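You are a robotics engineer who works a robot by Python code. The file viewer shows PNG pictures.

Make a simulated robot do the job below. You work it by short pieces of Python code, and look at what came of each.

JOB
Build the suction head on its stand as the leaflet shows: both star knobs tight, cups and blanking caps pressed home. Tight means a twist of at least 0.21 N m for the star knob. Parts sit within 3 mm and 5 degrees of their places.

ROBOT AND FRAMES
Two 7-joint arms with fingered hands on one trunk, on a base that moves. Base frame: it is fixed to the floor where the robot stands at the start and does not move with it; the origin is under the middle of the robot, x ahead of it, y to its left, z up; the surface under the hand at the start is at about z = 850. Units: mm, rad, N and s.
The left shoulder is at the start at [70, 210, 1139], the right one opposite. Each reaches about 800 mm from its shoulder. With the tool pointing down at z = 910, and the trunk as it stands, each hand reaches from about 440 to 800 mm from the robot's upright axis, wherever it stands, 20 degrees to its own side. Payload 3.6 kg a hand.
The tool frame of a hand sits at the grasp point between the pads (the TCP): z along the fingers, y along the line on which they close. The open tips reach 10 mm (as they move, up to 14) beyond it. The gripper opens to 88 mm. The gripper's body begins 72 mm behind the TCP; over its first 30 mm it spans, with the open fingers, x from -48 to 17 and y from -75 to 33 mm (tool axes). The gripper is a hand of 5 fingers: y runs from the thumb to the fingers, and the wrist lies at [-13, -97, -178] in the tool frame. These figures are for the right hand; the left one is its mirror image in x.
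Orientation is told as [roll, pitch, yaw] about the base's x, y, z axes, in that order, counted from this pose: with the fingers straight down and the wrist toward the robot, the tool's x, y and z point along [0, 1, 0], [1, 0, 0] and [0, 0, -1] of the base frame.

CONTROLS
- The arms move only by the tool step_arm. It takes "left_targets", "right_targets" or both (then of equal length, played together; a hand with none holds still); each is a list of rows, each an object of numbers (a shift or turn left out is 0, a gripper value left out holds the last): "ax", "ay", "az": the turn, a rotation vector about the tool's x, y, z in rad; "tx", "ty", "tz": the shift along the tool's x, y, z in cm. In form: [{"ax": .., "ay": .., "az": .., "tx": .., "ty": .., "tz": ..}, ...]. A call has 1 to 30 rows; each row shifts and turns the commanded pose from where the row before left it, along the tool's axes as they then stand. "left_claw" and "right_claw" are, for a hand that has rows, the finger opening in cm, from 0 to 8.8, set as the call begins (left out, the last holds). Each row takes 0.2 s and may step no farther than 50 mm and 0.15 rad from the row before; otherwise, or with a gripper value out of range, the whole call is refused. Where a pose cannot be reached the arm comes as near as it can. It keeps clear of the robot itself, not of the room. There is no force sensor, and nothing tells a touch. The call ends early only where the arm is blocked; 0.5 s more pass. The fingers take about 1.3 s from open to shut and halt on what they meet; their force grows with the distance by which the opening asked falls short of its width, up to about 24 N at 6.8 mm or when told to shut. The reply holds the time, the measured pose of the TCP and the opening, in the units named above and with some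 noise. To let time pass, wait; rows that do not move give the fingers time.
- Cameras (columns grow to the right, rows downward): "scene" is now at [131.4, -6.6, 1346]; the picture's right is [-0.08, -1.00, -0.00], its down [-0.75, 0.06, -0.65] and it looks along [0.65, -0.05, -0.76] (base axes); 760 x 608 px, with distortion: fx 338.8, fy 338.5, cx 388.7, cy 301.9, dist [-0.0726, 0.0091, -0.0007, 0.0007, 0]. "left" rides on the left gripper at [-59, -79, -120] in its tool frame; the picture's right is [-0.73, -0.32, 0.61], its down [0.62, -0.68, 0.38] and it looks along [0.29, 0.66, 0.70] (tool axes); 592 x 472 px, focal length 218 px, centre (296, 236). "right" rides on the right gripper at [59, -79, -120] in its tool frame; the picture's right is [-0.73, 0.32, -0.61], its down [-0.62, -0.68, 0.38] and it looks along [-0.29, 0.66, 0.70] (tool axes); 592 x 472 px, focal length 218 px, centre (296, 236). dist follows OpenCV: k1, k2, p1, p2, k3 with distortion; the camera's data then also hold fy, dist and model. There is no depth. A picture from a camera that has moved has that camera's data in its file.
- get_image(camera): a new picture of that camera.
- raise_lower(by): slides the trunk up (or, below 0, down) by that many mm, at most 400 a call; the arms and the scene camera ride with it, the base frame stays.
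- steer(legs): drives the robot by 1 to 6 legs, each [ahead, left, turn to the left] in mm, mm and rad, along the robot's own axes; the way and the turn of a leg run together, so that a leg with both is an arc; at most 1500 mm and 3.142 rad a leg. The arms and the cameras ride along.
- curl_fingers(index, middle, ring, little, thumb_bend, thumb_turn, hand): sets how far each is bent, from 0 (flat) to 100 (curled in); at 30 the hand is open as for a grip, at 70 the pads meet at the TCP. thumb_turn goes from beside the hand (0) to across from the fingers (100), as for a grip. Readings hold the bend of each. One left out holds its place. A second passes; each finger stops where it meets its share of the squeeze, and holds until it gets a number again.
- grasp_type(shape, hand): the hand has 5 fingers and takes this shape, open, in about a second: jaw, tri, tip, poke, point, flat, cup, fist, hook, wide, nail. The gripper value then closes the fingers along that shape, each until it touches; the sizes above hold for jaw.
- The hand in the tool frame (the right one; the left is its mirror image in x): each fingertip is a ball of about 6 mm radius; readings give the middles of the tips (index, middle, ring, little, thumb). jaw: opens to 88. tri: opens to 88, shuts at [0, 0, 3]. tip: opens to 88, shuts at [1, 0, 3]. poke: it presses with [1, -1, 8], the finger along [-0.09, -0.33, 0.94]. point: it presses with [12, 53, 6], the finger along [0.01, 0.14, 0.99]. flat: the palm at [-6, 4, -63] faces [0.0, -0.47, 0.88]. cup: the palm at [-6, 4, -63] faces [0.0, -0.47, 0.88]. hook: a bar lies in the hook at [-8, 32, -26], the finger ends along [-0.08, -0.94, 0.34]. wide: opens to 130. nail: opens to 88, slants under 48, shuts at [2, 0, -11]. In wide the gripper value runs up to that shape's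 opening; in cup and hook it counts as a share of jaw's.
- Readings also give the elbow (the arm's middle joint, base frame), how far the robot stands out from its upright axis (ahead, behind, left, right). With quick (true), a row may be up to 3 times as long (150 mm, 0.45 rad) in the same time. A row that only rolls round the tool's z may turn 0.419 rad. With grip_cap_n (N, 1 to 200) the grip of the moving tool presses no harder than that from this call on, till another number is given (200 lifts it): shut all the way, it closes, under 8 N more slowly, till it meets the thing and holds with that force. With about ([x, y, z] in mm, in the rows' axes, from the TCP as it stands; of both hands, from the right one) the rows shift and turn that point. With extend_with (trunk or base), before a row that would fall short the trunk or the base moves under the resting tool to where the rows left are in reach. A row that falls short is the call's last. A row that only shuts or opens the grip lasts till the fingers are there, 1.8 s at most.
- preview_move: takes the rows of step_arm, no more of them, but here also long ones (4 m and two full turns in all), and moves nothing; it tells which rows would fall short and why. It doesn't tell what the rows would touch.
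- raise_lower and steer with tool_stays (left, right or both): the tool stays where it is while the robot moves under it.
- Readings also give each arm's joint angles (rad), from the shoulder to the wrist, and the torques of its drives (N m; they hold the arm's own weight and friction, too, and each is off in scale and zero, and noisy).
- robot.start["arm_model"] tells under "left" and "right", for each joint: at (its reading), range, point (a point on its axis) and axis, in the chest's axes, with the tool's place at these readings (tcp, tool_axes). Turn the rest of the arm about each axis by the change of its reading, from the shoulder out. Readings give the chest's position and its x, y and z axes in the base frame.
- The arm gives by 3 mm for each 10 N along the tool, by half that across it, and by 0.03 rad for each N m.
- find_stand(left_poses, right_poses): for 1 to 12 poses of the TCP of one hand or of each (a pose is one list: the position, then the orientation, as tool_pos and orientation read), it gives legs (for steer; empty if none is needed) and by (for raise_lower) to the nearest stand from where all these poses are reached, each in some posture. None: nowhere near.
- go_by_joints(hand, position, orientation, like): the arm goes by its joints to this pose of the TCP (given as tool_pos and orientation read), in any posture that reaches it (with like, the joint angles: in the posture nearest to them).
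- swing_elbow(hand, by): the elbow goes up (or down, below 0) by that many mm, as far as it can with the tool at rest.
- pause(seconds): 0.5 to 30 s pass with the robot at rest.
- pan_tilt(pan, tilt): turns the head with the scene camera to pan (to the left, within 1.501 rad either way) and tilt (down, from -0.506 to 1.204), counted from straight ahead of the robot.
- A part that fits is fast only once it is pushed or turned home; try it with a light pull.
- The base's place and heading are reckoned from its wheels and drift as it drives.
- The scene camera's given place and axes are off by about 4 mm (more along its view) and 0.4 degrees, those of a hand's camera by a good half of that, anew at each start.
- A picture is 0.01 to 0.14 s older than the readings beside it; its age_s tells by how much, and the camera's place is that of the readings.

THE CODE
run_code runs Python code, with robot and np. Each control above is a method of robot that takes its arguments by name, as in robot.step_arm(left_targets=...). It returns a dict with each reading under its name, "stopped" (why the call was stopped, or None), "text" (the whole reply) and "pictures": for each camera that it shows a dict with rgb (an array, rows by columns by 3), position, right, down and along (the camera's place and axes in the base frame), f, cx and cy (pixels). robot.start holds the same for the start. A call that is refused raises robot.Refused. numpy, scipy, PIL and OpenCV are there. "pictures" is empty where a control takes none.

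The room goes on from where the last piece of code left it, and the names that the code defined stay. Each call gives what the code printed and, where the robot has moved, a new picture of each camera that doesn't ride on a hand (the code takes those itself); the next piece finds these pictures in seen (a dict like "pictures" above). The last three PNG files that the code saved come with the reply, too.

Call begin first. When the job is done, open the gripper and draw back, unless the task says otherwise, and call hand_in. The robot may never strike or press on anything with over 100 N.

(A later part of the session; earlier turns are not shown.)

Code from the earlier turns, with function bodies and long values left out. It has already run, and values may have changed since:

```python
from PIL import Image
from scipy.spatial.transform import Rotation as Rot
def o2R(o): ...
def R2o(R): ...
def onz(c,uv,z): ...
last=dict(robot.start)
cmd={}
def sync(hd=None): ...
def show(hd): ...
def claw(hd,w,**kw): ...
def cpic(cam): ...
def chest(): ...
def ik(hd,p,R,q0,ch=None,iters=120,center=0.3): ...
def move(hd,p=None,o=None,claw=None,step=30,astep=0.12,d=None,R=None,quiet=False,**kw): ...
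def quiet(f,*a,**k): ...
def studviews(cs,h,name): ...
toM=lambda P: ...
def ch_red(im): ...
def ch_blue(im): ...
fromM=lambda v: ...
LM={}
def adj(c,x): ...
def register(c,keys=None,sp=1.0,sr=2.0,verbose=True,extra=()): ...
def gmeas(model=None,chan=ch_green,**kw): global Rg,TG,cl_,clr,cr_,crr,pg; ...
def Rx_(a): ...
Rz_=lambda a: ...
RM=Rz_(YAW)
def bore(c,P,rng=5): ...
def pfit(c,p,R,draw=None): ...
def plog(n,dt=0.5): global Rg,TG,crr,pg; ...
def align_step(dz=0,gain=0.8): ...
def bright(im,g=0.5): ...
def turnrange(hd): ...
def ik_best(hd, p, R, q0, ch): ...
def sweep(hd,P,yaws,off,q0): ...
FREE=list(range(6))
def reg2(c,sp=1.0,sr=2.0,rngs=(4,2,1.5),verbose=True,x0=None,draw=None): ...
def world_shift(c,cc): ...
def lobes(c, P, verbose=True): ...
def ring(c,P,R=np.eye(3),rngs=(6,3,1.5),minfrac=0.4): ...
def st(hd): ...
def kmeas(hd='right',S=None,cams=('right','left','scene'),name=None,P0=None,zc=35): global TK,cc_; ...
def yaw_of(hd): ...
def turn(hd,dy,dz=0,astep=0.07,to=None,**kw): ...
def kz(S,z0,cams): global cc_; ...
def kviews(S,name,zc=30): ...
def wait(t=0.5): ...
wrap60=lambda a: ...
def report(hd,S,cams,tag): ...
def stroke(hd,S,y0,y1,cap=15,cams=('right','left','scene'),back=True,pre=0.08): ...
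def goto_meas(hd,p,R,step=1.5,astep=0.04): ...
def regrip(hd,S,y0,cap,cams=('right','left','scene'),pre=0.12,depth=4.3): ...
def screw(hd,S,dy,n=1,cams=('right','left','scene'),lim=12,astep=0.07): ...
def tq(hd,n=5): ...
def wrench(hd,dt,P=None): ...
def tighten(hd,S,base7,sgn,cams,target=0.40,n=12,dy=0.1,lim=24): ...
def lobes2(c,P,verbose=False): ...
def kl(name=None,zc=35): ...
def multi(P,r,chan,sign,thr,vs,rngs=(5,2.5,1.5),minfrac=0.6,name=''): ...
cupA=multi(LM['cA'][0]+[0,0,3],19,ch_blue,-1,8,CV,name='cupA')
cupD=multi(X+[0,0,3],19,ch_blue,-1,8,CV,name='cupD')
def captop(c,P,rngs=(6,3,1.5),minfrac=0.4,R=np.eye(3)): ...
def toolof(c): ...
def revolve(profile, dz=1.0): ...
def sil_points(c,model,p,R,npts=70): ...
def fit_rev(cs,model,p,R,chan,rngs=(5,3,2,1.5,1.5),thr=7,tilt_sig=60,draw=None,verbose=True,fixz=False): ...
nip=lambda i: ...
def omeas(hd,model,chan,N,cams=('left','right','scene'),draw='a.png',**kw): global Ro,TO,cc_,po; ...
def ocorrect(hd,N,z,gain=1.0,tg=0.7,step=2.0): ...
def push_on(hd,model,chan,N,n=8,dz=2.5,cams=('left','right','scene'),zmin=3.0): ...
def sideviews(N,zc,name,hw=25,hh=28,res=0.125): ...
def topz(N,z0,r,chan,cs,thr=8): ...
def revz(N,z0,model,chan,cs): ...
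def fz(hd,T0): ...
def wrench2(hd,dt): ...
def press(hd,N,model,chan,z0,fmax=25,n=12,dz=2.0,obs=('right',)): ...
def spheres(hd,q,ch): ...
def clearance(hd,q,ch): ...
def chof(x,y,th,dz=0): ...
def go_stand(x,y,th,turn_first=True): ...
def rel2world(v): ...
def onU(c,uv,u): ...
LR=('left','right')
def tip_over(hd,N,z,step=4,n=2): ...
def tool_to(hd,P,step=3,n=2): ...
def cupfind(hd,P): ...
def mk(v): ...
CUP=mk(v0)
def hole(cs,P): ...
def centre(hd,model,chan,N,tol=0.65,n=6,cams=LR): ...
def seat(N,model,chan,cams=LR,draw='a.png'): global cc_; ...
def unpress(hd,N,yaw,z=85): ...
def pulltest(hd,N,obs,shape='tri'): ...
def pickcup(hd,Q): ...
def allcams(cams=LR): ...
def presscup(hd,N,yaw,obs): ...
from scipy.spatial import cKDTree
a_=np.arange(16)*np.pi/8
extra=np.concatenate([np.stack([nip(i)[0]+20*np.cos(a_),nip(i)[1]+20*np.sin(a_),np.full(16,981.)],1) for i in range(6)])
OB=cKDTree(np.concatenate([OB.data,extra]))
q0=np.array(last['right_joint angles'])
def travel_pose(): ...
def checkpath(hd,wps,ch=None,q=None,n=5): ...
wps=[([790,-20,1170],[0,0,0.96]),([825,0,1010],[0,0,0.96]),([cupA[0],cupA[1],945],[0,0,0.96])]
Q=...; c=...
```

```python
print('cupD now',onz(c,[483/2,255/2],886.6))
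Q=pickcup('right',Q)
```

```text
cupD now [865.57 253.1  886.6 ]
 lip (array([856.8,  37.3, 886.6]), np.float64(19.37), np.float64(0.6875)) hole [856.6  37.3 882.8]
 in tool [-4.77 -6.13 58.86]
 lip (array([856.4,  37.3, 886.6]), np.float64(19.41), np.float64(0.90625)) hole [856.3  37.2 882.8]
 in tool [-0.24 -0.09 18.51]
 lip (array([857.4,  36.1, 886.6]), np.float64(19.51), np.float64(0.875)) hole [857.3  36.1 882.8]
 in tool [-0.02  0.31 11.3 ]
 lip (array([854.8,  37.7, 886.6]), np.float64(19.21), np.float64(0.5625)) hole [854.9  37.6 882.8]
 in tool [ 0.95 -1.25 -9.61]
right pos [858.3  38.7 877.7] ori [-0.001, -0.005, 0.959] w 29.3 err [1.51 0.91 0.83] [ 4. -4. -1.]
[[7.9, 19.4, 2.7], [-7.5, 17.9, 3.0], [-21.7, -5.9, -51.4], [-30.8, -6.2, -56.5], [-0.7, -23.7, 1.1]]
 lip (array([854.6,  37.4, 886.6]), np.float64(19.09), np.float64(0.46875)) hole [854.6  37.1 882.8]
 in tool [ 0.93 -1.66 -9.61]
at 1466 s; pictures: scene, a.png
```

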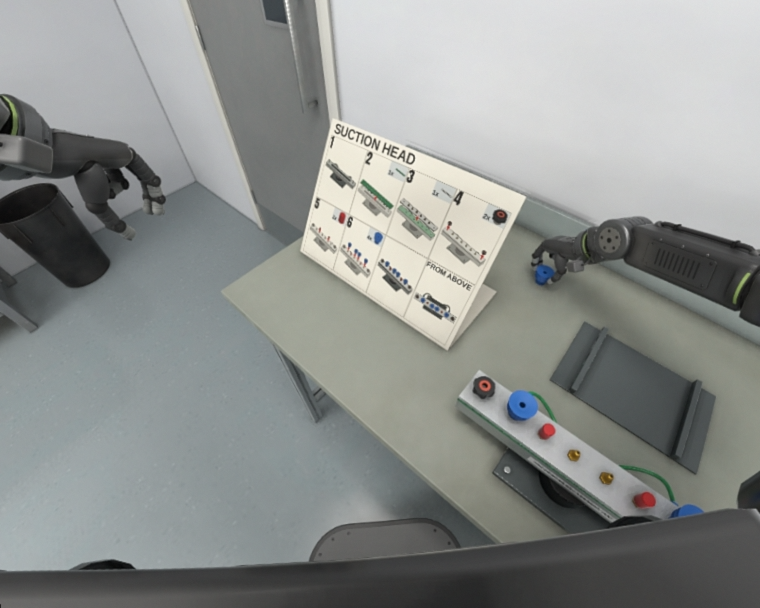

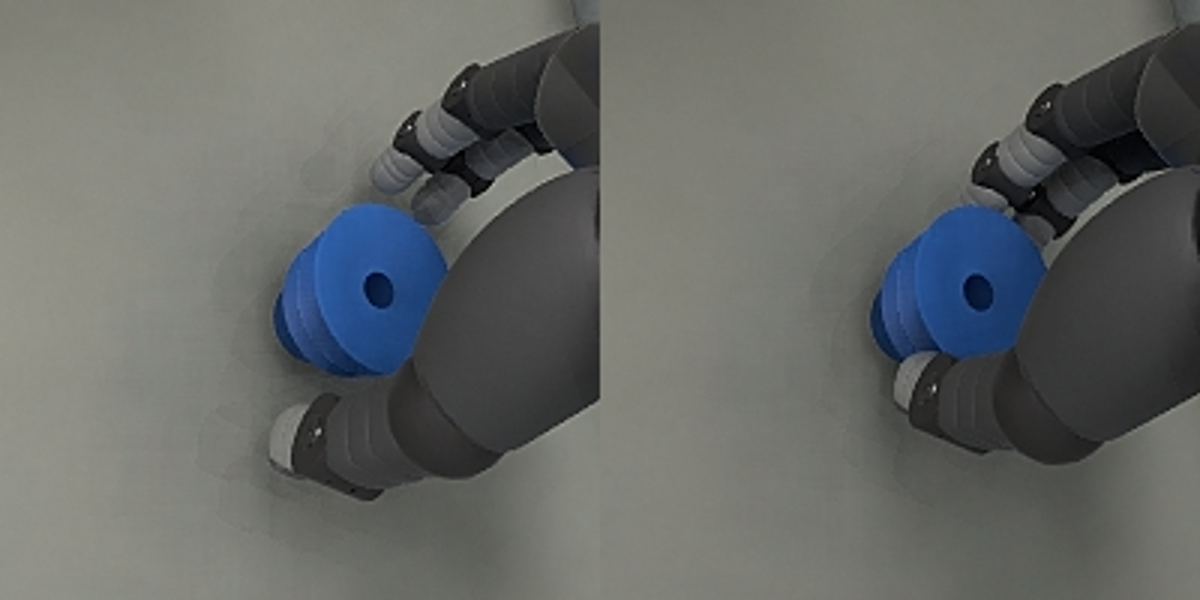

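```python
LM.pop('cA',None)
move('right',d=[0,0,25],step=3,quiet=True); move('right',[830,0,1000],step=10); move('right',[770,-10,1120],step=12); print(last['right_fingertips'])
go_stand(-45,-70,0,turn_first=False); show('right'); show('left')
N=nip(3); move('right',[N[0],N[1],1060],o=[0,0,0.3],step=10)
move('left',[440,60,1120],step=15); turn('left',-0.9-R2o(cmd['left'][1])[2]); move('left',[435,10,1060],step=12); move('left',[430,10,1020],step=8)
move('right',[N[0],N[1],N[2]+27+50],step=6); wait()
for k in LR: reg2(cpic(k),sp=5,sr=6,rngs=(9,6,4,2,1.5))
TO=(np.array([1.0,-1.0,27]),np.array([0,0,-1.]))
e=omeas('right',CUP,ch_blue,N,cams=LR); sideviews(N,45,'b.png',hw=30,hh=50,res=0.15); print(last['right_fingertips'])
```

```text
right pos [ 829.2   -0.3 1000.8] ori [-0.002, -0.005, 0.961] w 28.6 err [-0.8 -0.3  0.8] [ 3. -5.  1.]
right pos [ 769.3  -12.2 1121.4] ori [-0.002, -0.007, 0.961] w 28.6 err [-0.7 -2.2  1.4] [ 5. -6.  1.]
[[6.5, 19.1, 2.8], [-7.5, 17.9, 3.0], [-20.4, -5.7, -53.3], [-31.6, -6.6, -56.9], [-0.7, -23.7, 1.1]]
[] [-42.8, -69.3, 0.001] chest [-39.0, -70.7, 1214.3]
right pos [ 461.6 -440.5 1120.9] ori [-0.001, -0.006, 0.311] w 29.1 err [0. 0. 0.] [0. 0. 0.]
left pos [ 410.7  181.1 1180.3] ori [0.0, 0.0, -0.292] w 29.5 err [0. 0. 0.] [0. 0. 0.]
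right pos [ 472.7 -137.7 1057.4] ori [-0.001, -0.003, 0.302] w 27.8 err [-0.73  1.1  -2.6 ] [-0. -3.  2.]
left pos [ 439.    60.5 1120.4] ori [0.0, 0.002, -0.29] w 29.5 err [-1.   0.5  0.4] [1. 2. 2.]
left pos [ 440.    60.  1119.9] ori [-0.003, -0.002, -0.898] w 29.5 err [ 0.   0.  -0.1] [-3.  1.  2.]
left pos [ 434.6   10.4 1060.8] ori [-0.003, 0.0, -0.898] w 29.5 err [-0.4  0.4  0.8] [-2.  2.  2.]
left pos [ 429.2   10.3 1019.2] ori [-0.001, 0.0, -0.898] w 29.5 err [-0.8  0.3 -0.8] [-1.  1.  2.]
right pos [ 473.7 -138.3 1014.8] ori [-0.001, -0.003, 0.302] w 27.5 err [ 0.27  0.5  -1.5 ] [-0. -3.  2.]
 reg left edges 135 0.14 ['sFL', 'sFR', 'kRs', 'n2', 'n3'] [0.2 0.2 0.2 0.3 0.2] [ 0.44  2.91  0.55 -7.71 -3.05 -9.84]
 reg right edges 137 0.1 ['sFL', 'sFR', 'kRs', 'n2', 'n3'] [0.1 0.1 0.3 0.3 0.1] [  0.79   2.45  -0.28   9.97  -4.04 -10.38]
  part [ 0.18  3.47 48.51] tilt [-15.  30.] in tool [-0.32 -0.89 26.86] tq [13.27, 0.55, 6.44, -0.27, -0.4, 0.3, -0.03]
[[7.9, 18.1, 3.8], [-6.7, 18.2, 2.5], [-21.5, -3.9, -54.3], [-30.1, -4.8, -57.9], [0.1, -24.5, 2.5]]
at 1497 s; pictures: scene, a.png, b.png
```

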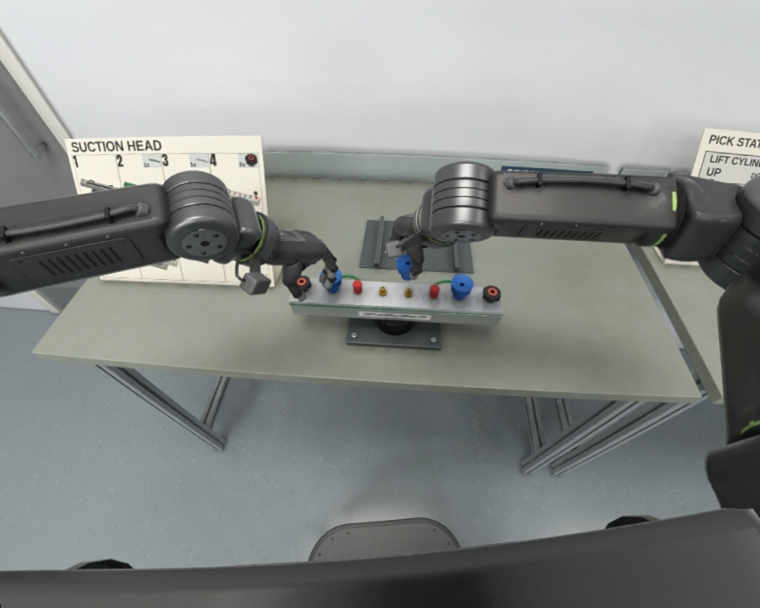

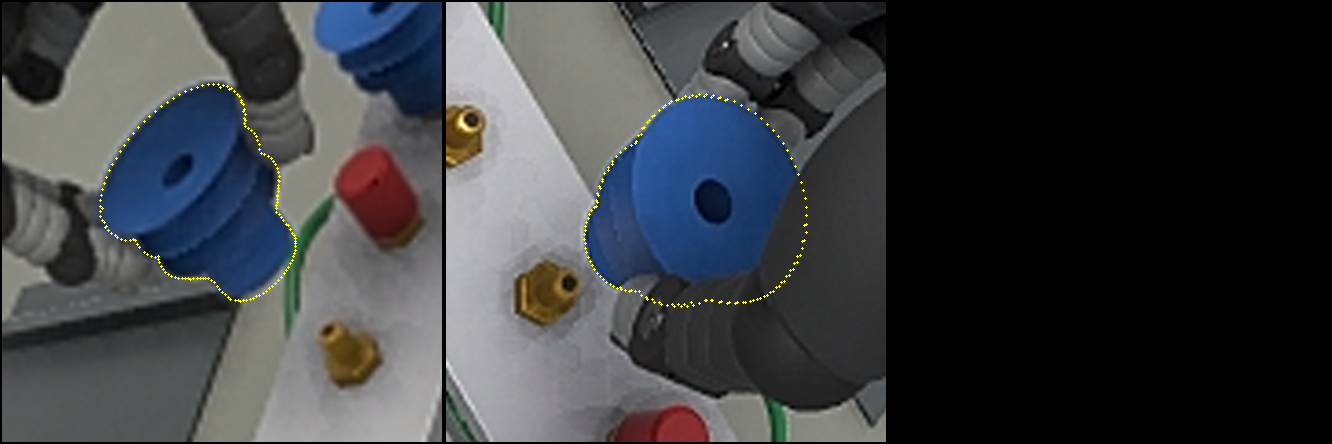

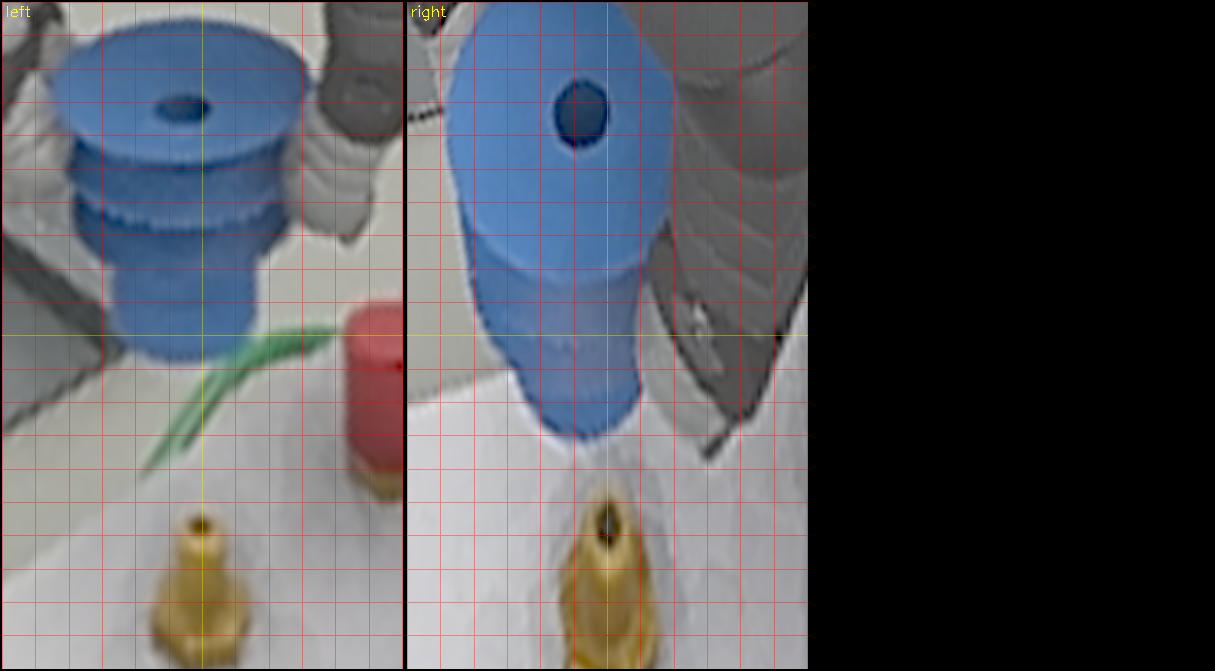

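```python
def allcams(cams=LR): return {k:reg2(cpic(k),sp=3.0,sr=7,rngs=(7,4,2,1.5),verbose=False) for k in cams}
ocorrect('right',N,27,tg=0.7,step=2.5); wait(); e=omeas('right',CUP,ch_blue,N,cams=LR)
ocorrect('right',N,20,gain=0.7,tg=0.4); wait(); e=omeas('right',CUP,ch_blue,N,cams=LR)
if 3 in FREE: FREE.remove(3)
if centre('right',CUP,ch_blue,N):
    sideviews(N,24,'c.png',hw=26,hh=36)
    e=push_on('right',CUP,ch_blue,N,n=6,dz=2.5,cams=LR,zmin=11.0); print(last['right_fingertips'])
sideviews(N,24,'b.png',hw=26,hh=36)
```

```text
part [-0.42 -0.58 27.35] tilt [-12.  23.] in tool [-0.61 -1.38 26.32] tq [13.49, 0.66, 6.62, 0.14, -0.36, 0.28, -0.06]
  part [-0.52 -0.32 19.99] tilt [ 6. 11.] in tool [-0.75 -1.43 26.27] tq [12.96, 1.05, 6.52, 0.08, -0.34, 0.28, -0.06]
  part [-0.28  0.09 17.95] tilt [6. 9.] in tool [-0.73 -1.32 26.38] tq [12.77, 0.44, 6.22, 0.06, -0.43, 0.33, -0.01]
  part [-0.48  0.57 15.27] tilt [ 7. -6.] in tool [ 0.27 -1.42 26.23] tq [13.17, 0.59, 6.46, 0.15, -0.38, 0.27, -0.06]
  part [ 0.59 -0.16 12.61] tilt [-4. 10.] in tool [-1.   -1.17 26.54] tq [13.41, 0.92, 6.3, 0.53, -0.3, 0.28, -0.06]
  part [ 0.89 -0.36  9.42] tilt [-10.   4.] in tool [-0.97 -1.17 26.66] tq [12.76, 0.38, 6.42, 0.06, -0.4, 0.27, -0.02]
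[[7.2, 15.9, 3.3], [-7.4, 15.2, 3.2], [-21.5, -4.6, -52.0], [-31.0, -5.9, -56.8], [0.2, -21.5, 2.8]]
at 1505 s; pictures: scene, c.png, a.png, b.png
```

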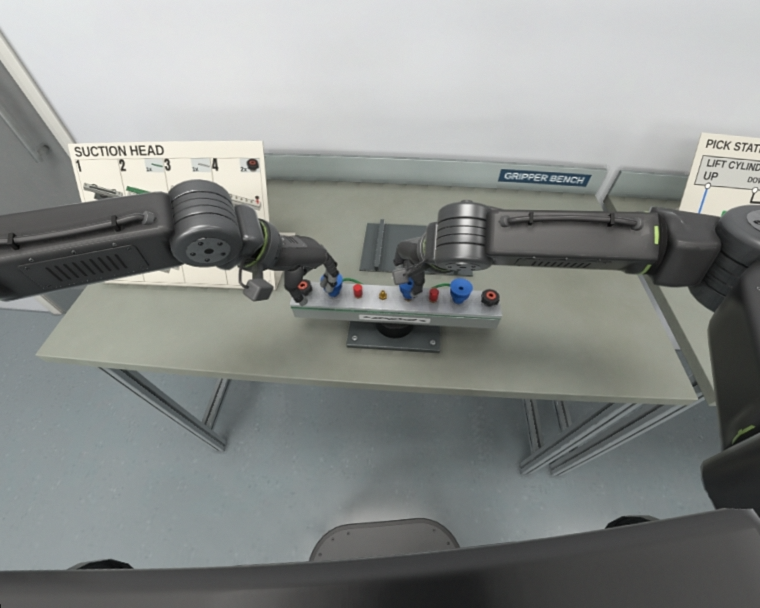

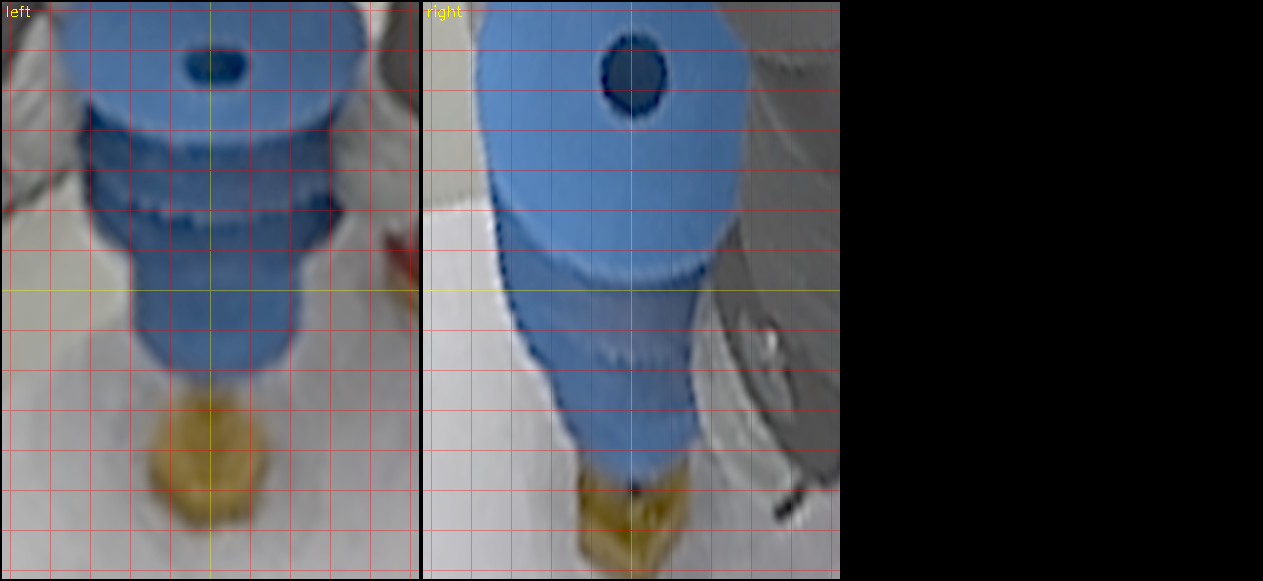

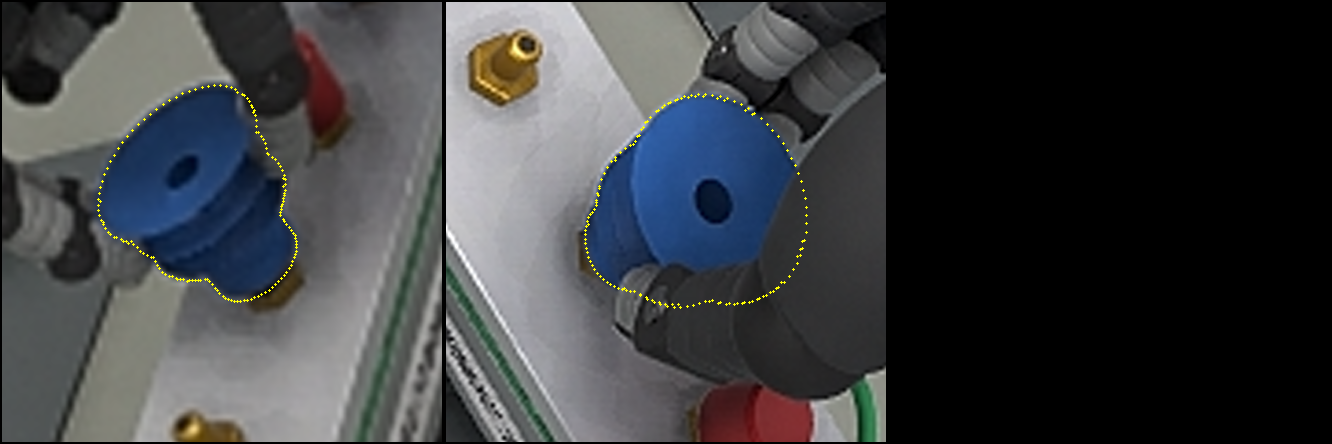

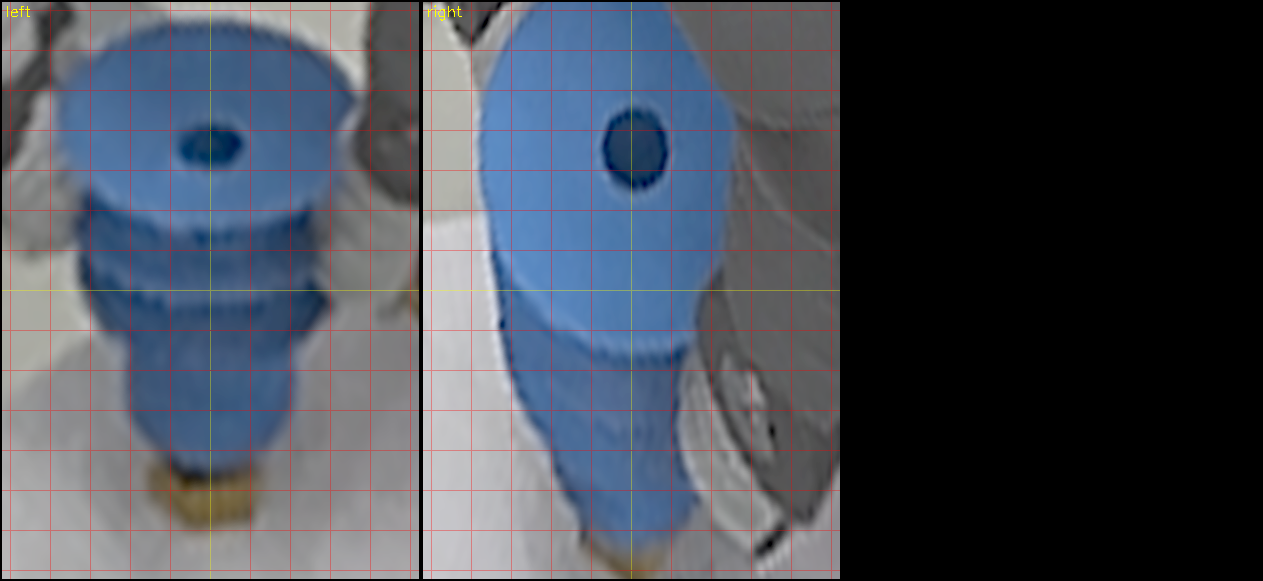

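```python
move('right',d=[0,0,-2],step=0.9,quiet=True); wait()
claw('right',54); wait(); sync('right'); move('right',d=[0,0,45],step=4); wait()
seat(N,CUP,ch_blue); sideviews(N,24,'b.png',hw=26,hh=36)
```

```text
right pos [ 473.6 -142.  1017.7] ori [0.035, -0.005, 0.304] w 54.0 err [ 0.4  0.1 -0.9] [0. 0. 0.]
seat [0.08 0.58 4.81] [-8. -6.] hole [ 0.02  0.3  36.06]
at 1512 s; pictures: scene, a.png, b.png
```

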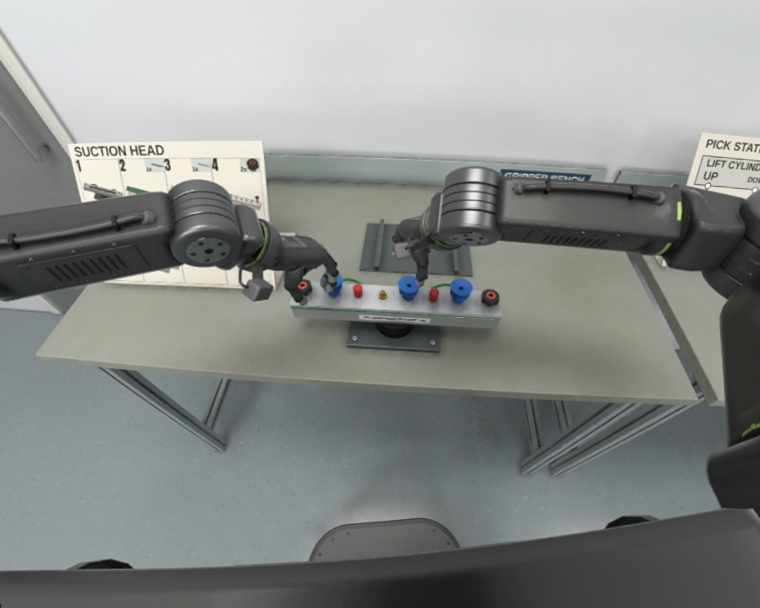

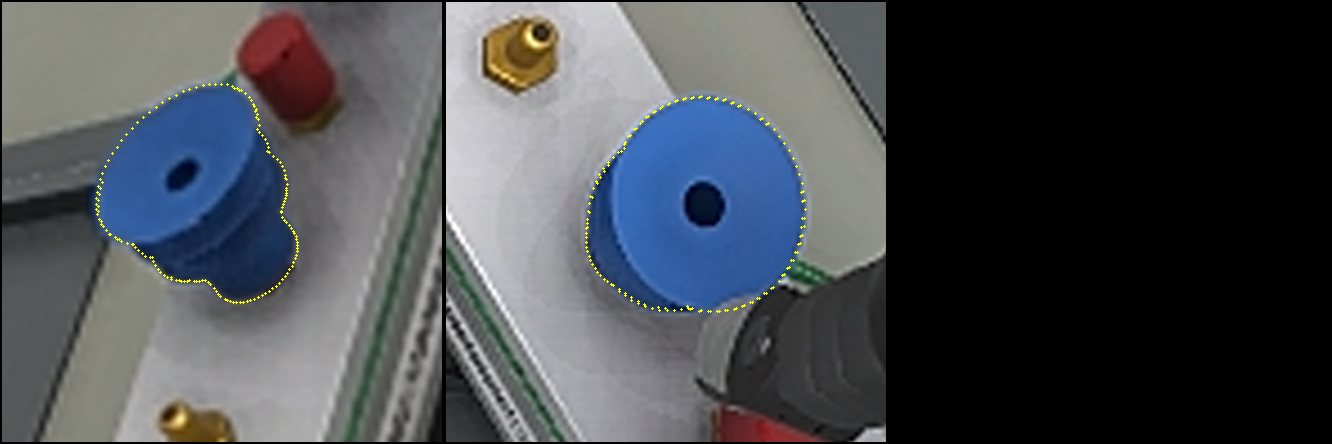

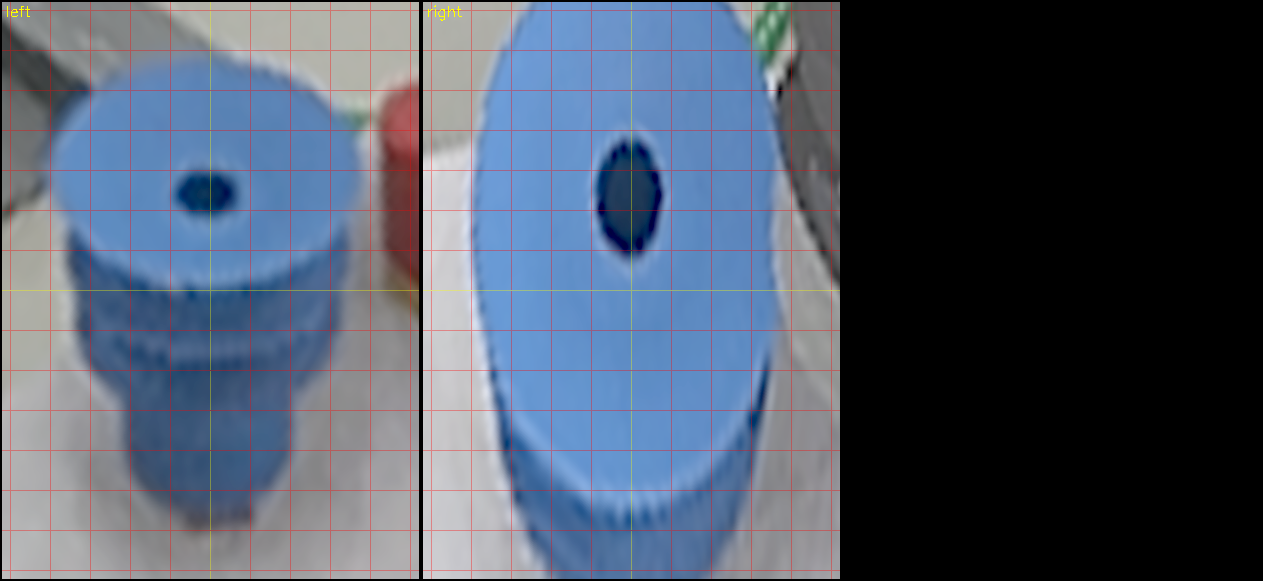

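```python
def regc(hd): return reg2(cpic(hd),sp=3.0,sr=7,rngs=(7,4,2,1.5),verbose=False)
def tip_over(hd,N,z,step=4,n=2):
    for i in range(n+1):
        pt,Rt=toolof(regc(hd)); T=pt+Rt@np.array(last[hd+'_fingertips'][0]); print('tip',(T-N)@RM)
        if i<n: move(hd,d=N+[0,0,z]-T,step=step,quiet=True); wait()
def tool_to(hd,P,step=3,n=2):
    for i in range(n):
        pt,Rt=toolof(regc(hd)); move(hd,d=np.array(P)-pt,step=step,quiet=True); wait()
    pt,Rt=toolof(regc(hd)); print('tool-P',(pt-P)@RM)
presscup('right',N,0.3,('left',)); pulltest('right',N,('left',)); seat(N,CUP,ch_blue)
```

```text
tip [ 1.35  5.48 82.09]
tip [-0.71 -0.31 48.78]
tip [-0.51  0.13 50.37]
0 F [-0.05 -0.06  0.14] tool z 51.0 {'left': (4.0, 6.01)} tip [2.2, 0.8, 3.0]
1 F [-0.1  -0.02  0.19] tool z 49.2 {'left': (3.89, 6.19)} tip [2.2, 0.8, 3.0]
2 F [-0.05  0.05 -0.02] tool z 47.1 {'left': (3.99, 6.1)} tip [2.2, 0.8, 3.0]
3 F [-0.86  0.83 -4.13] tool z 47.3 {'left': (4.32, 6.26)} tip [2.5, 0.2, 3.6]
4 F [-1.04  0.93 -6.87] tool z 46.8 {'left': (4.3, 6.32)} tip [2.1, -0.6, 3.3]
5 F [ -1.71   1.43 -11.97] tool z 47.5 {'left': (4.49, 6.64)} tip [2.1, 0.3, 2.0]
6 F [ -2.68   1.4  -16.84] tool z 47.3 {'left': (4.77, 6.68)} tip [1.4, -0.9, 1.8]
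7 F [ -1.08   2.28 -20.22] tool z 46.9 {'left': (4.79, 6.87)} tip [1.9, -0.8, 2.4]
8 F [ -0.51   2.95 -25.2 ] tool z 47.5 {'left': (4.7, 6.64)} tip [2.4, -1.0, 2.0]
tool-P [-0.21 -0.37  0.35]
[[7.6, 20.3, 3.4], [-6.7, 19.6, 4.5], [-20.5, -6.0, -51.3], [-30.3, -5.9, -55.6], [0.3, -23.5, 1.4]]
0 [ 0.96 -0.75  1.81] 0.6 {'left': (4.63, 6.46)}
1 [-0.22 -0.72  3.09] 1.0 {'left': (4.66, 6.62)}
seat [0.3  0.17 4.86] [-9. -9.] hole [ 0.41 -0.16 35.89]
at 1562 s; pictures: scene, a.png
```

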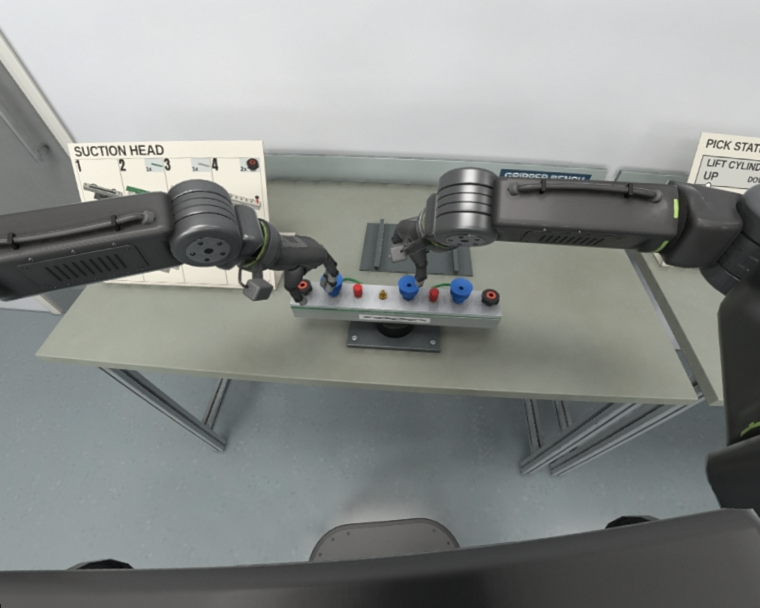

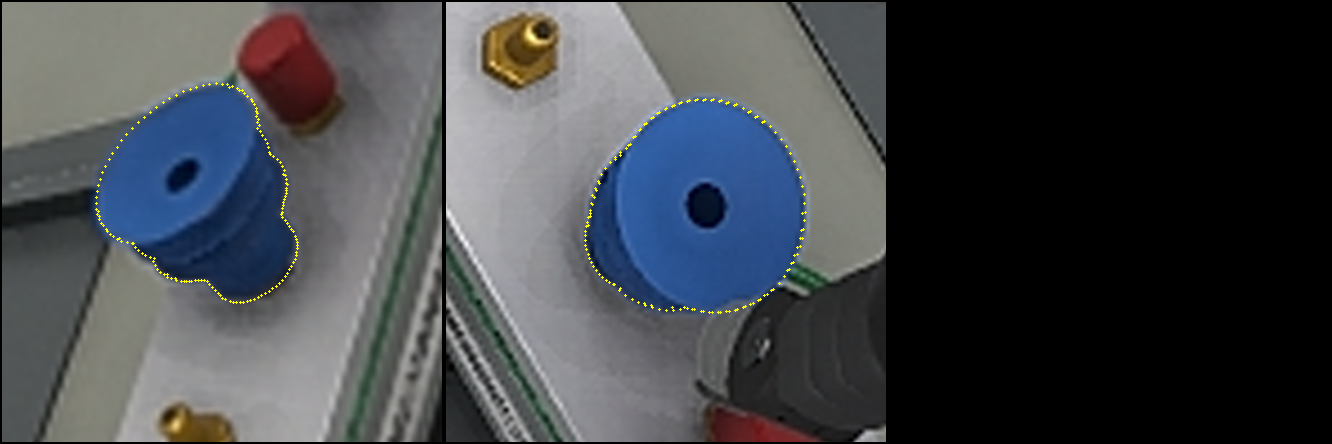

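```python
q0=np.array([1.3,1.0,-1.57,1.3,1.55,-0.7,0])
def clear_all(hd,q,ch):
    S=spheres(hd,q,ch); d=OB.query(np.array([s[0] for s in S]))[0]-np.array([s[1] for s in S]); o={}
    for s,v in zip(S,d): o[s[2]]=min(o.get(s[2],999),round(v))
    return {k:v for k,v in o.items() if v<90}
for st_ in [(250,0,0.65),(250,0,0.8),(250,-50,0.8),(240,40,0.65),(240,-20,1.0),(230,40,0.9),(260,30,0.5)]:
    vx=toM([st_[0],st_[1],0])[0]; a=st_[2]+0.13; corner=vx-60*np.cos(a)+125*np.sin(a)
    for yaw in (1.2,1.4,1.6,1.8):
        ch=chof(*st_,dz=60)
        q,e_,mg,el=ik('right',np.array([cupD[0],cupD[1],878.]),o2R([0,0,yaw]),q0,ch); print(st_,round(-133-corner),yaw,q.round(2),round(e_,1),round(mg,2),clear_all('right',q,ch))
```

```text
(250, 0, 0.65) 61 1.2 [ 1.31  0.61 -1.61  1.2   1.38 -0.68  0.1 ] 0.0 0.74 {'fore': 42, 'wrist': 52, 'palm': 62, 'fing': 77, 'thumb': 62, 'cam': 0}
(250, 0, 0.65) 61 1.4 [ 1.3   0.59 -1.58  1.1   1.64 -0.71 -0.33] 0.0 0.71 {'fore': 50, 'wrist': 71, 'palm': 70, 'fing': 69, 'thumb': 69, 'cam': 14}
(250, 0, 0.65) 61 1.6 [ 1.29  0.54 -1.55  0.97  1.86 -0.8  -0.72] 0.0 0.61 {'fore': 54, 'wrist': 85, 'palm': 70, 'fing': 61, 'thumb': 77, 'cam': 30}
(250, 0, 0.65) 61 1.8 [ 1.3   0.46 -1.53  0.79  2.03 -0.95 -1.06] 0.0 0.47 {'fore': 50, 'palm': 69, 'fing': 53, 'thumb': 84, 'cam': 49}
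(250, 0, 0.8) 42 1.2 [ 1.28  0.87 -1.59  1.38  1.29 -0.67  0.22] 0.0 0.75 {'fore': 47, 'wrist': 52, 'palm': 62, 'fing': 77, 'thumb': 62, 'cam': 0}
(250, 0, 0.8) 42 1.4 [ 1.27  0.85 -1.56  1.3   1.57 -0.67 -0.21] 0.0 0.74 {'fore': 58, 'wrist': 71, 'palm': 70, 'fing': 69, 'thumb': 69, 'cam': 14}
(250, 0, 0.8) 42 1.6 [ 1.26  0.82 -1.54  1.19  1.81 -0.75 -0.61] 0.0 0.66 {'fore': 64, 'wrist': 85, 'palm': 70, 'fing': 61, 'thumb': 77, 'cam': 30}
(250, 0, 0.8) 42 1.8 [ 1.27  0.76 -1.53  1.06  1.99 -0.87 -0.95] 0.0 0.54 {'fore': 68, 'palm': 69, 'fing': 53, 'thumb': 84, 'cam': 49}
(250, -50, 0.8) 35 1.2 [ 1.3   0.7  -1.6   1.2   1.34 -0.67  0.19] 0.0 0.74 {'fore': 46, 'wrist': 52, 'palm': 62, 'fing': 77, 'thumb': 62, 'cam': 0}
(250, -50, 0.8) 35 1.4 [ 1.29  0.68 -1.56  1.11  1.6  -0.69 -0.25] 0.0 0.72 {'fore': 56, 'wrist': 71, 'palm': 70, 'fing': 69, 'thumb': 69, 'cam': 14}
(250, -50, 0.8) 35 1.6 [ 1.28  0.64 -1.53  0.98  1.83 -0.78 -0.65] 0.0 0.64 {'fore': 61, 'wrist': 85, 'palm': 70, 'fing': 61, 'thumb': 77, 'cam': 30}
(250, -50, 0.8) 35 1.8 [ 1.28  0.57 -1.5   0.81  2.   -0.92 -1.  ] 0.0 0.5 {'fore': 60, 'palm': 69, 'fing': 53, 'thumb': 84, 'cam': 49}
(240, 40, 0.65) 76 1.2 [ 1.3   0.73 -1.6   1.29  1.4  -0.67  0.05] 0.0 0.74 {'fore': 39, 'wrist': 52, 'palm': 62, 'fing': 77, 'thumb': 62, 'cam': 0}
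(240, 40, 0.65) 76 1.4 [ 1.29  0.7  -1.57  1.19  1.67 -0.7  -0.37] 0.0 0.71 {'fore': 46, 'wrist': 71, 'palm': 70, 'fing': 69, 'thumb': 69, 'cam': 14}
(240, 40, 0.65) 76 1.6 [ 1.29  0.66 -1.55  1.07  1.88 -0.8  -0.75] 0.0 0.61 {'fore': 51, 'wrist': 85, 'palm': 70, 'fing': 61, 'thumb': 77, 'cam': 30}
(240, 40, 0.65) 76 1.8 [ 1.29  0.59 -1.54  0.91  2.05 -0.94 -1.08] 0.0 0.47 {'fore': 49, 'palm': 69, 'fing': 53, 'thumb': 84, 'cam': 49}
(240, -20, 1.0) 26 1.2 [ 1.2   1.13 -1.52  1.47  1.28 -0.64  0.26] 0.0 0.77 {'fore': 48, 'wrist': 52, 'palm': 62, 'fing': 77, 'thumb': 62, 'cam': 0}
(240, -20, 1.0) 26 1.4 [ 1.19  1.12 -1.49  1.39  1.57 -0.64 -0.18] 0.0 0.77 {'fore': 60, 'wrist': 71, 'palm': 70, 'fing': 69, 'thumb': 69, 'cam': 14}
(240, -20, 1.0) 26 1.6 [ 1.17  1.08 -1.46  1.29  1.81 -0.72 -0.59] 0.0 0.7 {'fore': 67, 'wrist': 85, 'palm': 70, 'fing': 61, 'thumb': 77, 'cam': 30}
(240, -20, 1.0) 26 1.8 [ 1.18  1.04 -1.44  1.17  1.99 -0.84 -0.93] 0.0 0.57 {'fore': 72, 'palm': 69, 'fing': 53, 'thumb': 84, 'cam': 49}
(230, 40, 0.9) 55 1.2 [ 1.19  1.13 -1.52  1.5   1.35 -0.63  0.13] 0.0 0.78 {'fore': 42, 'wrist': 52, 'palm': 62, 'fing': 77, 'thumb': 62, 'cam': 0}
(230, 40, 0.9) 55 1.4 [ 1.18  1.12 -1.49  1.41  1.63 -0.65 -0.3 ] 0.0 0.76 {'fore': 51, 'wrist': 71, 'palm': 70, 'fing': 69, 'thumb': 69, 'cam': 14}
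(230, 40, 0.9) 55 1.6 [ 1.18  1.08 -1.46  1.31  1.86 -0.75 -0.69] 0.0 0.67 {'fore': 58, 'wrist': 85, 'palm': 70, 'fing': 61, 'thumb': 77, 'cam': 30}
(230, 40, 0.9) 55 1.8 [ 1.19  1.03 -1.46  1.18  2.03 -0.88 -1.01] 0.0 0.54 {'fore': 61, 'palm': 69, 'fing': 53, 'thumb': 84, 'cam': 49}
(260, 30, 0.5) 75 1.2 [ 1.32  0.46 -1.63  1.16  1.42 -0.68  0.03] 0.0 0.73 {'fore': 38, 'wrist': 52, 'palm': 62, 'fing': 77, 'thumb': 62, 'cam': 0}
(260, 30, 0.5) 75 1.4 [ 1.31  0.44 -1.6   1.05  1.67 -0.73 -0.39] 0.0 0.69 {'fore': 45, 'wrist': 71, 'palm': 70, 'fing': 69, 'thumb': 69, 'cam': 14}
(260, 30, 0.5) 75 1.6 [ 1.31  0.38 -1.57  0.91  1.88 -0.83 -0.78] 0.0 0.58 {'fore': 49, 'wrist': 85, 'palm': 70, 'fing': 61, 'thumb': 77, 'cam': 30}
(260, 30, 0.5) 75 1.8 [ 1.31  0.3  -1.55  0.71  2.04 -0.98 -1.12] 0.0 0.43 {'fore': 41, 'palm': 69, 'fing': 53, 'thumb': 84, 'cam': 49}
at 1562 s; pictures: none, as the robot has not moved
```

```python
travel_pose(); move('right',rel2world([500,-290,1200]),step=12)
go_stand(245,10,0.8); show('right'); show('left')
c=cpic('scene'); cc=reg2(c,sp=8,sr=12,rngs=(12,8,4,2,1.5))
dR,W=world_shift(c,cc); print('drift at cupD',W(cupD)-cupD, 'leaflet corner',W(fromM([220,266,1115-928.4]))-fromM([220,266,1115-928.4]))
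```

```text
left pos [ 407.4  181.3 1180.5] ori [-0.002, 0.004, -0.299] w 29.5 err [0.45 0.05 0.5 ] [-1.  4.  1.]
right pos [ 478.  -299.1 1180.5] ori [0.001, -0.004, 0.296] w 55.7 err [ 0.57 -0.42  0.5 ] [ 2. -4. -4.]
right pos [ 457.1 -360.  1200.8] ori [0.001, -0.004, 0.296] w 55.7 err [-0.39 -1.3   0.8 ] [ 2. -4. -4.]
[] [245.7, 10.3, 0.806] chest [247.4, 14.7, 1214.2]
right pos [ 799.8  169.  1198.5] ori [0.004, -0.001, 1.098] w 55.7 err [0. 0. 0.] [0. 0. 0.]
left pos [ 377.7  507.6 1179.2] ori [-0.001, 0.007, 0.502] w 29.5 err [0. 0. 0.] [0. 0. 0.]
 reg scene edges 70 0.13 ['kLs'] [0.8] [-0.81  0.33 -9.03  5.97 -6.74 -2.51]
drift at cupD [ 0.75 -7.07  7.03] leaflet corner [ 0.3  -4.66  8.28]
at 1580 s; pictures: scene
```

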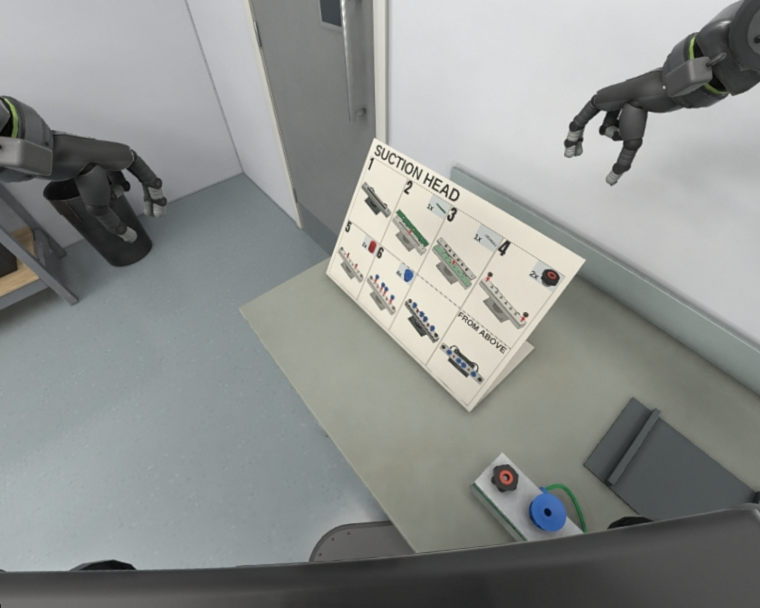

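```python
print(last['right_joint angles'])
wps=[([865,150,1190],[0,0,1.1]),([875,140,1150],[0,0,1.5]),([875,140,1020],[0,0,1.6]),([875,150,935],[0,0,1.75]),([870,210,930],[0,0,1.8]),([866,257,920],[0,0,1.8]),([866,257,878],[0,0,1.8])]
checkpath('right',wps)
```

```text
[1.967, 1.237, -1.501, 1.916, 1.59, -1.344, 0.422]
[ 865  150 1190] [0, 0, 1.1] [ 2.24  1.23 -1.92  1.7   1.72 -1.19  0.17] err 0.0 mg 0.22 (96, 'thumb')
[ 875  140 1150] [0, 0, 1.5] [ 2.08  1.25 -1.87  1.55  1.98 -1.17 -0.43] err 0.0 mg 0.24 (104, 'wrist')
[ 875  140 1020] [0, 0, 1.6] [ 1.61  1.29 -1.67  1.58  1.95 -0.96 -0.64] err 0.0 mg 0.45 (85, 'cam')
[875 150 935] [0, 0, 1.75] [ 1.32  1.19 -1.56  1.42  2.03 -0.89 -0.94] err 0.0 mg 0.52 (82, 'wrist')
[870 210 930] [0, 0, 1.8] [ 1.35  1.01 -1.58  1.29  2.03 -0.9  -0.94] err 0.0 mg 0.51 (72, 'fing')
[866 257 920] [0, 0, 1.8] [ 1.34  0.86 -1.57  1.17  2.01 -0.89 -0.92] err 0.0 mg 0.52 (59, 'cam')
[866 257 878] [0, 0, 1.8] [ 1.23  0.82 -1.51  1.09  2.   -0.86 -0.99] err 0.0 mg 0.55 (52, 'cam')
at 1580 s; pictures: none, as the robot has not moved
```

```python
claw('right',58)
for (p_,o_),s_ in zip(wps[:4],(10,8,10,7)):
    move('right',p_,o=o_,step=s_,astep=0.04); q=np.array(last['right_joint angles']); print(q,clear_all('right',q,chest()))
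wait(); c=cpic('right'); Image.fromarray(c['rgb']).resize((1184,944),Image.BICUBIC).save('a.png')
Q,pt,c=cupfind('right',np.array([866,255,886.6]))
```

```text
right pos [ 862.9  149.2 1190.1] ori [0.004, -0.003, 1.098] w 59.3 err [-2.1 -0.8  0.1] [ 4.  2. -2.]
[ 1.91  1.25 -1.49  1.71  1.62 -1.31  0.19] {}
right pos [ 871.9  138.9 1151.1] ori [0.001, -0.003, 1.498] w 59.2 err [-3.1 -1.1  1.1] [ 3.  1. -2.]
[ 1.77  1.27 -1.46  1.57  1.87 -1.27 -0.38] {}
right pos [ 872.1  139.5 1021.4] ori [0.002, -0.003, 1.599] w 59.2 err [-2.9 -0.5  1.4] [ 3.  2. -1.]
[ 1.53  1.3  -1.57  1.59  1.92 -0.98 -0.62] {'cam': 83}
right pos [873.6 150.1 937.7] ori [0.001, -0.001, 1.753] w 59.2 err [-1.4  0.1  2.7] [1. 1. 3.]
[ 1.35  1.19 -1.59  1.43  2.05 -0.88 -0.95] {'fore': 85, 'wrist': 85, 'fing': 85}
 lip (array([865.6, 256. , 886.6]), np.float64(19.28), np.float64(0.46875)) hole None
 in tool [-11.48 104.72  49.9 ]
at 1592 s; pictures: scene, a.png
```

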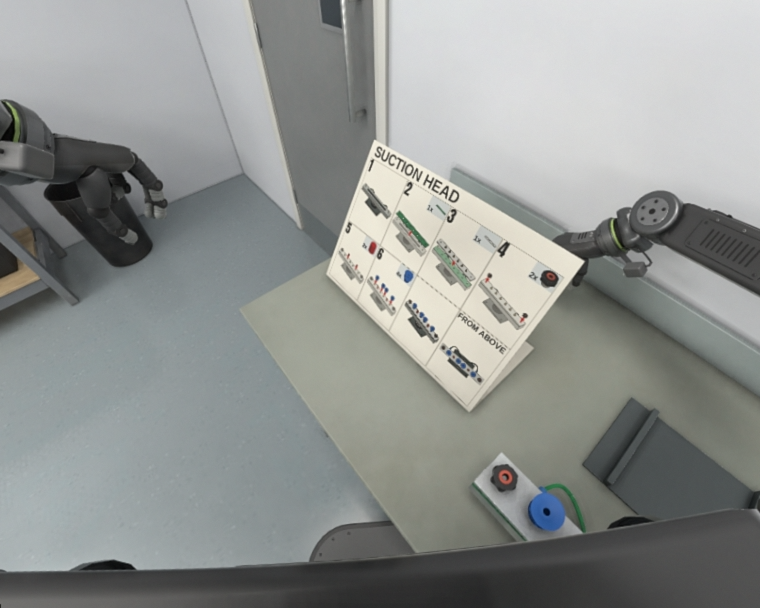

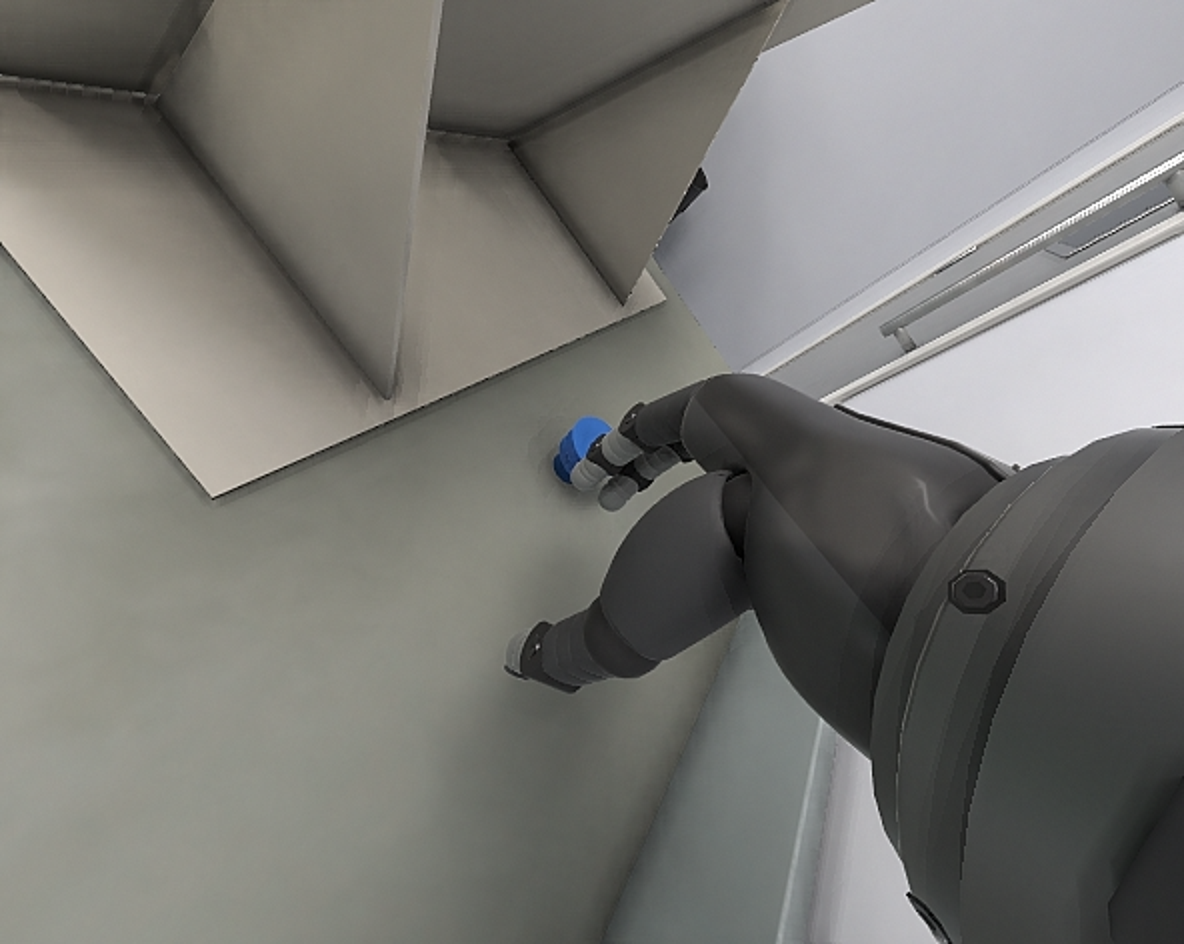

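```python
for (p_,o_),s_ in zip(wps[4:6],(5,4)):
    move('right',p_,o=o_,step=s_,astep=0.03); q=np.array(last['right_joint angles']); print(q,clear_all('right',q,chest()))
wait(); Q,pt,c=cupfind('right',Q); Image.fromarray(c['rgb']).resize((1184,944),Image.BICUBIC).save('a.png')
```

```text
right pos [867.9 210.2 931.3] ori [-0.009, 0.001, 1.798] w 59.2 err [-2.1  0.2  1.3] [ 1. -9. -2.]
[ 1.35  1.02 -1.58  1.32  2.01 -0.89 -0.92] {'palm': 86, 'fing': 70, 'cam': 82}
right pos [864.1 258.2 922. ] ori [-0.009, 0.001, 1.798] w 59.2 err [-1.9  1.2  2. ] [ 1. -9. -2.]
[ 1.38  0.88 -1.63  1.2   2.03 -0.86 -0.9 ] {'fore': 69, 'palm': 72, 'fing': 57, 'thumb': 87, 'cam': 53}
 lip (array([865.7, 255.5, 886.6]), np.float64(19.46), np.float64(0.8125)) hole [865.7 255.6 882.8]
 in tool [-1.69 -2.25 34.65]
at 1599 s; pictures: scene, a.png
```

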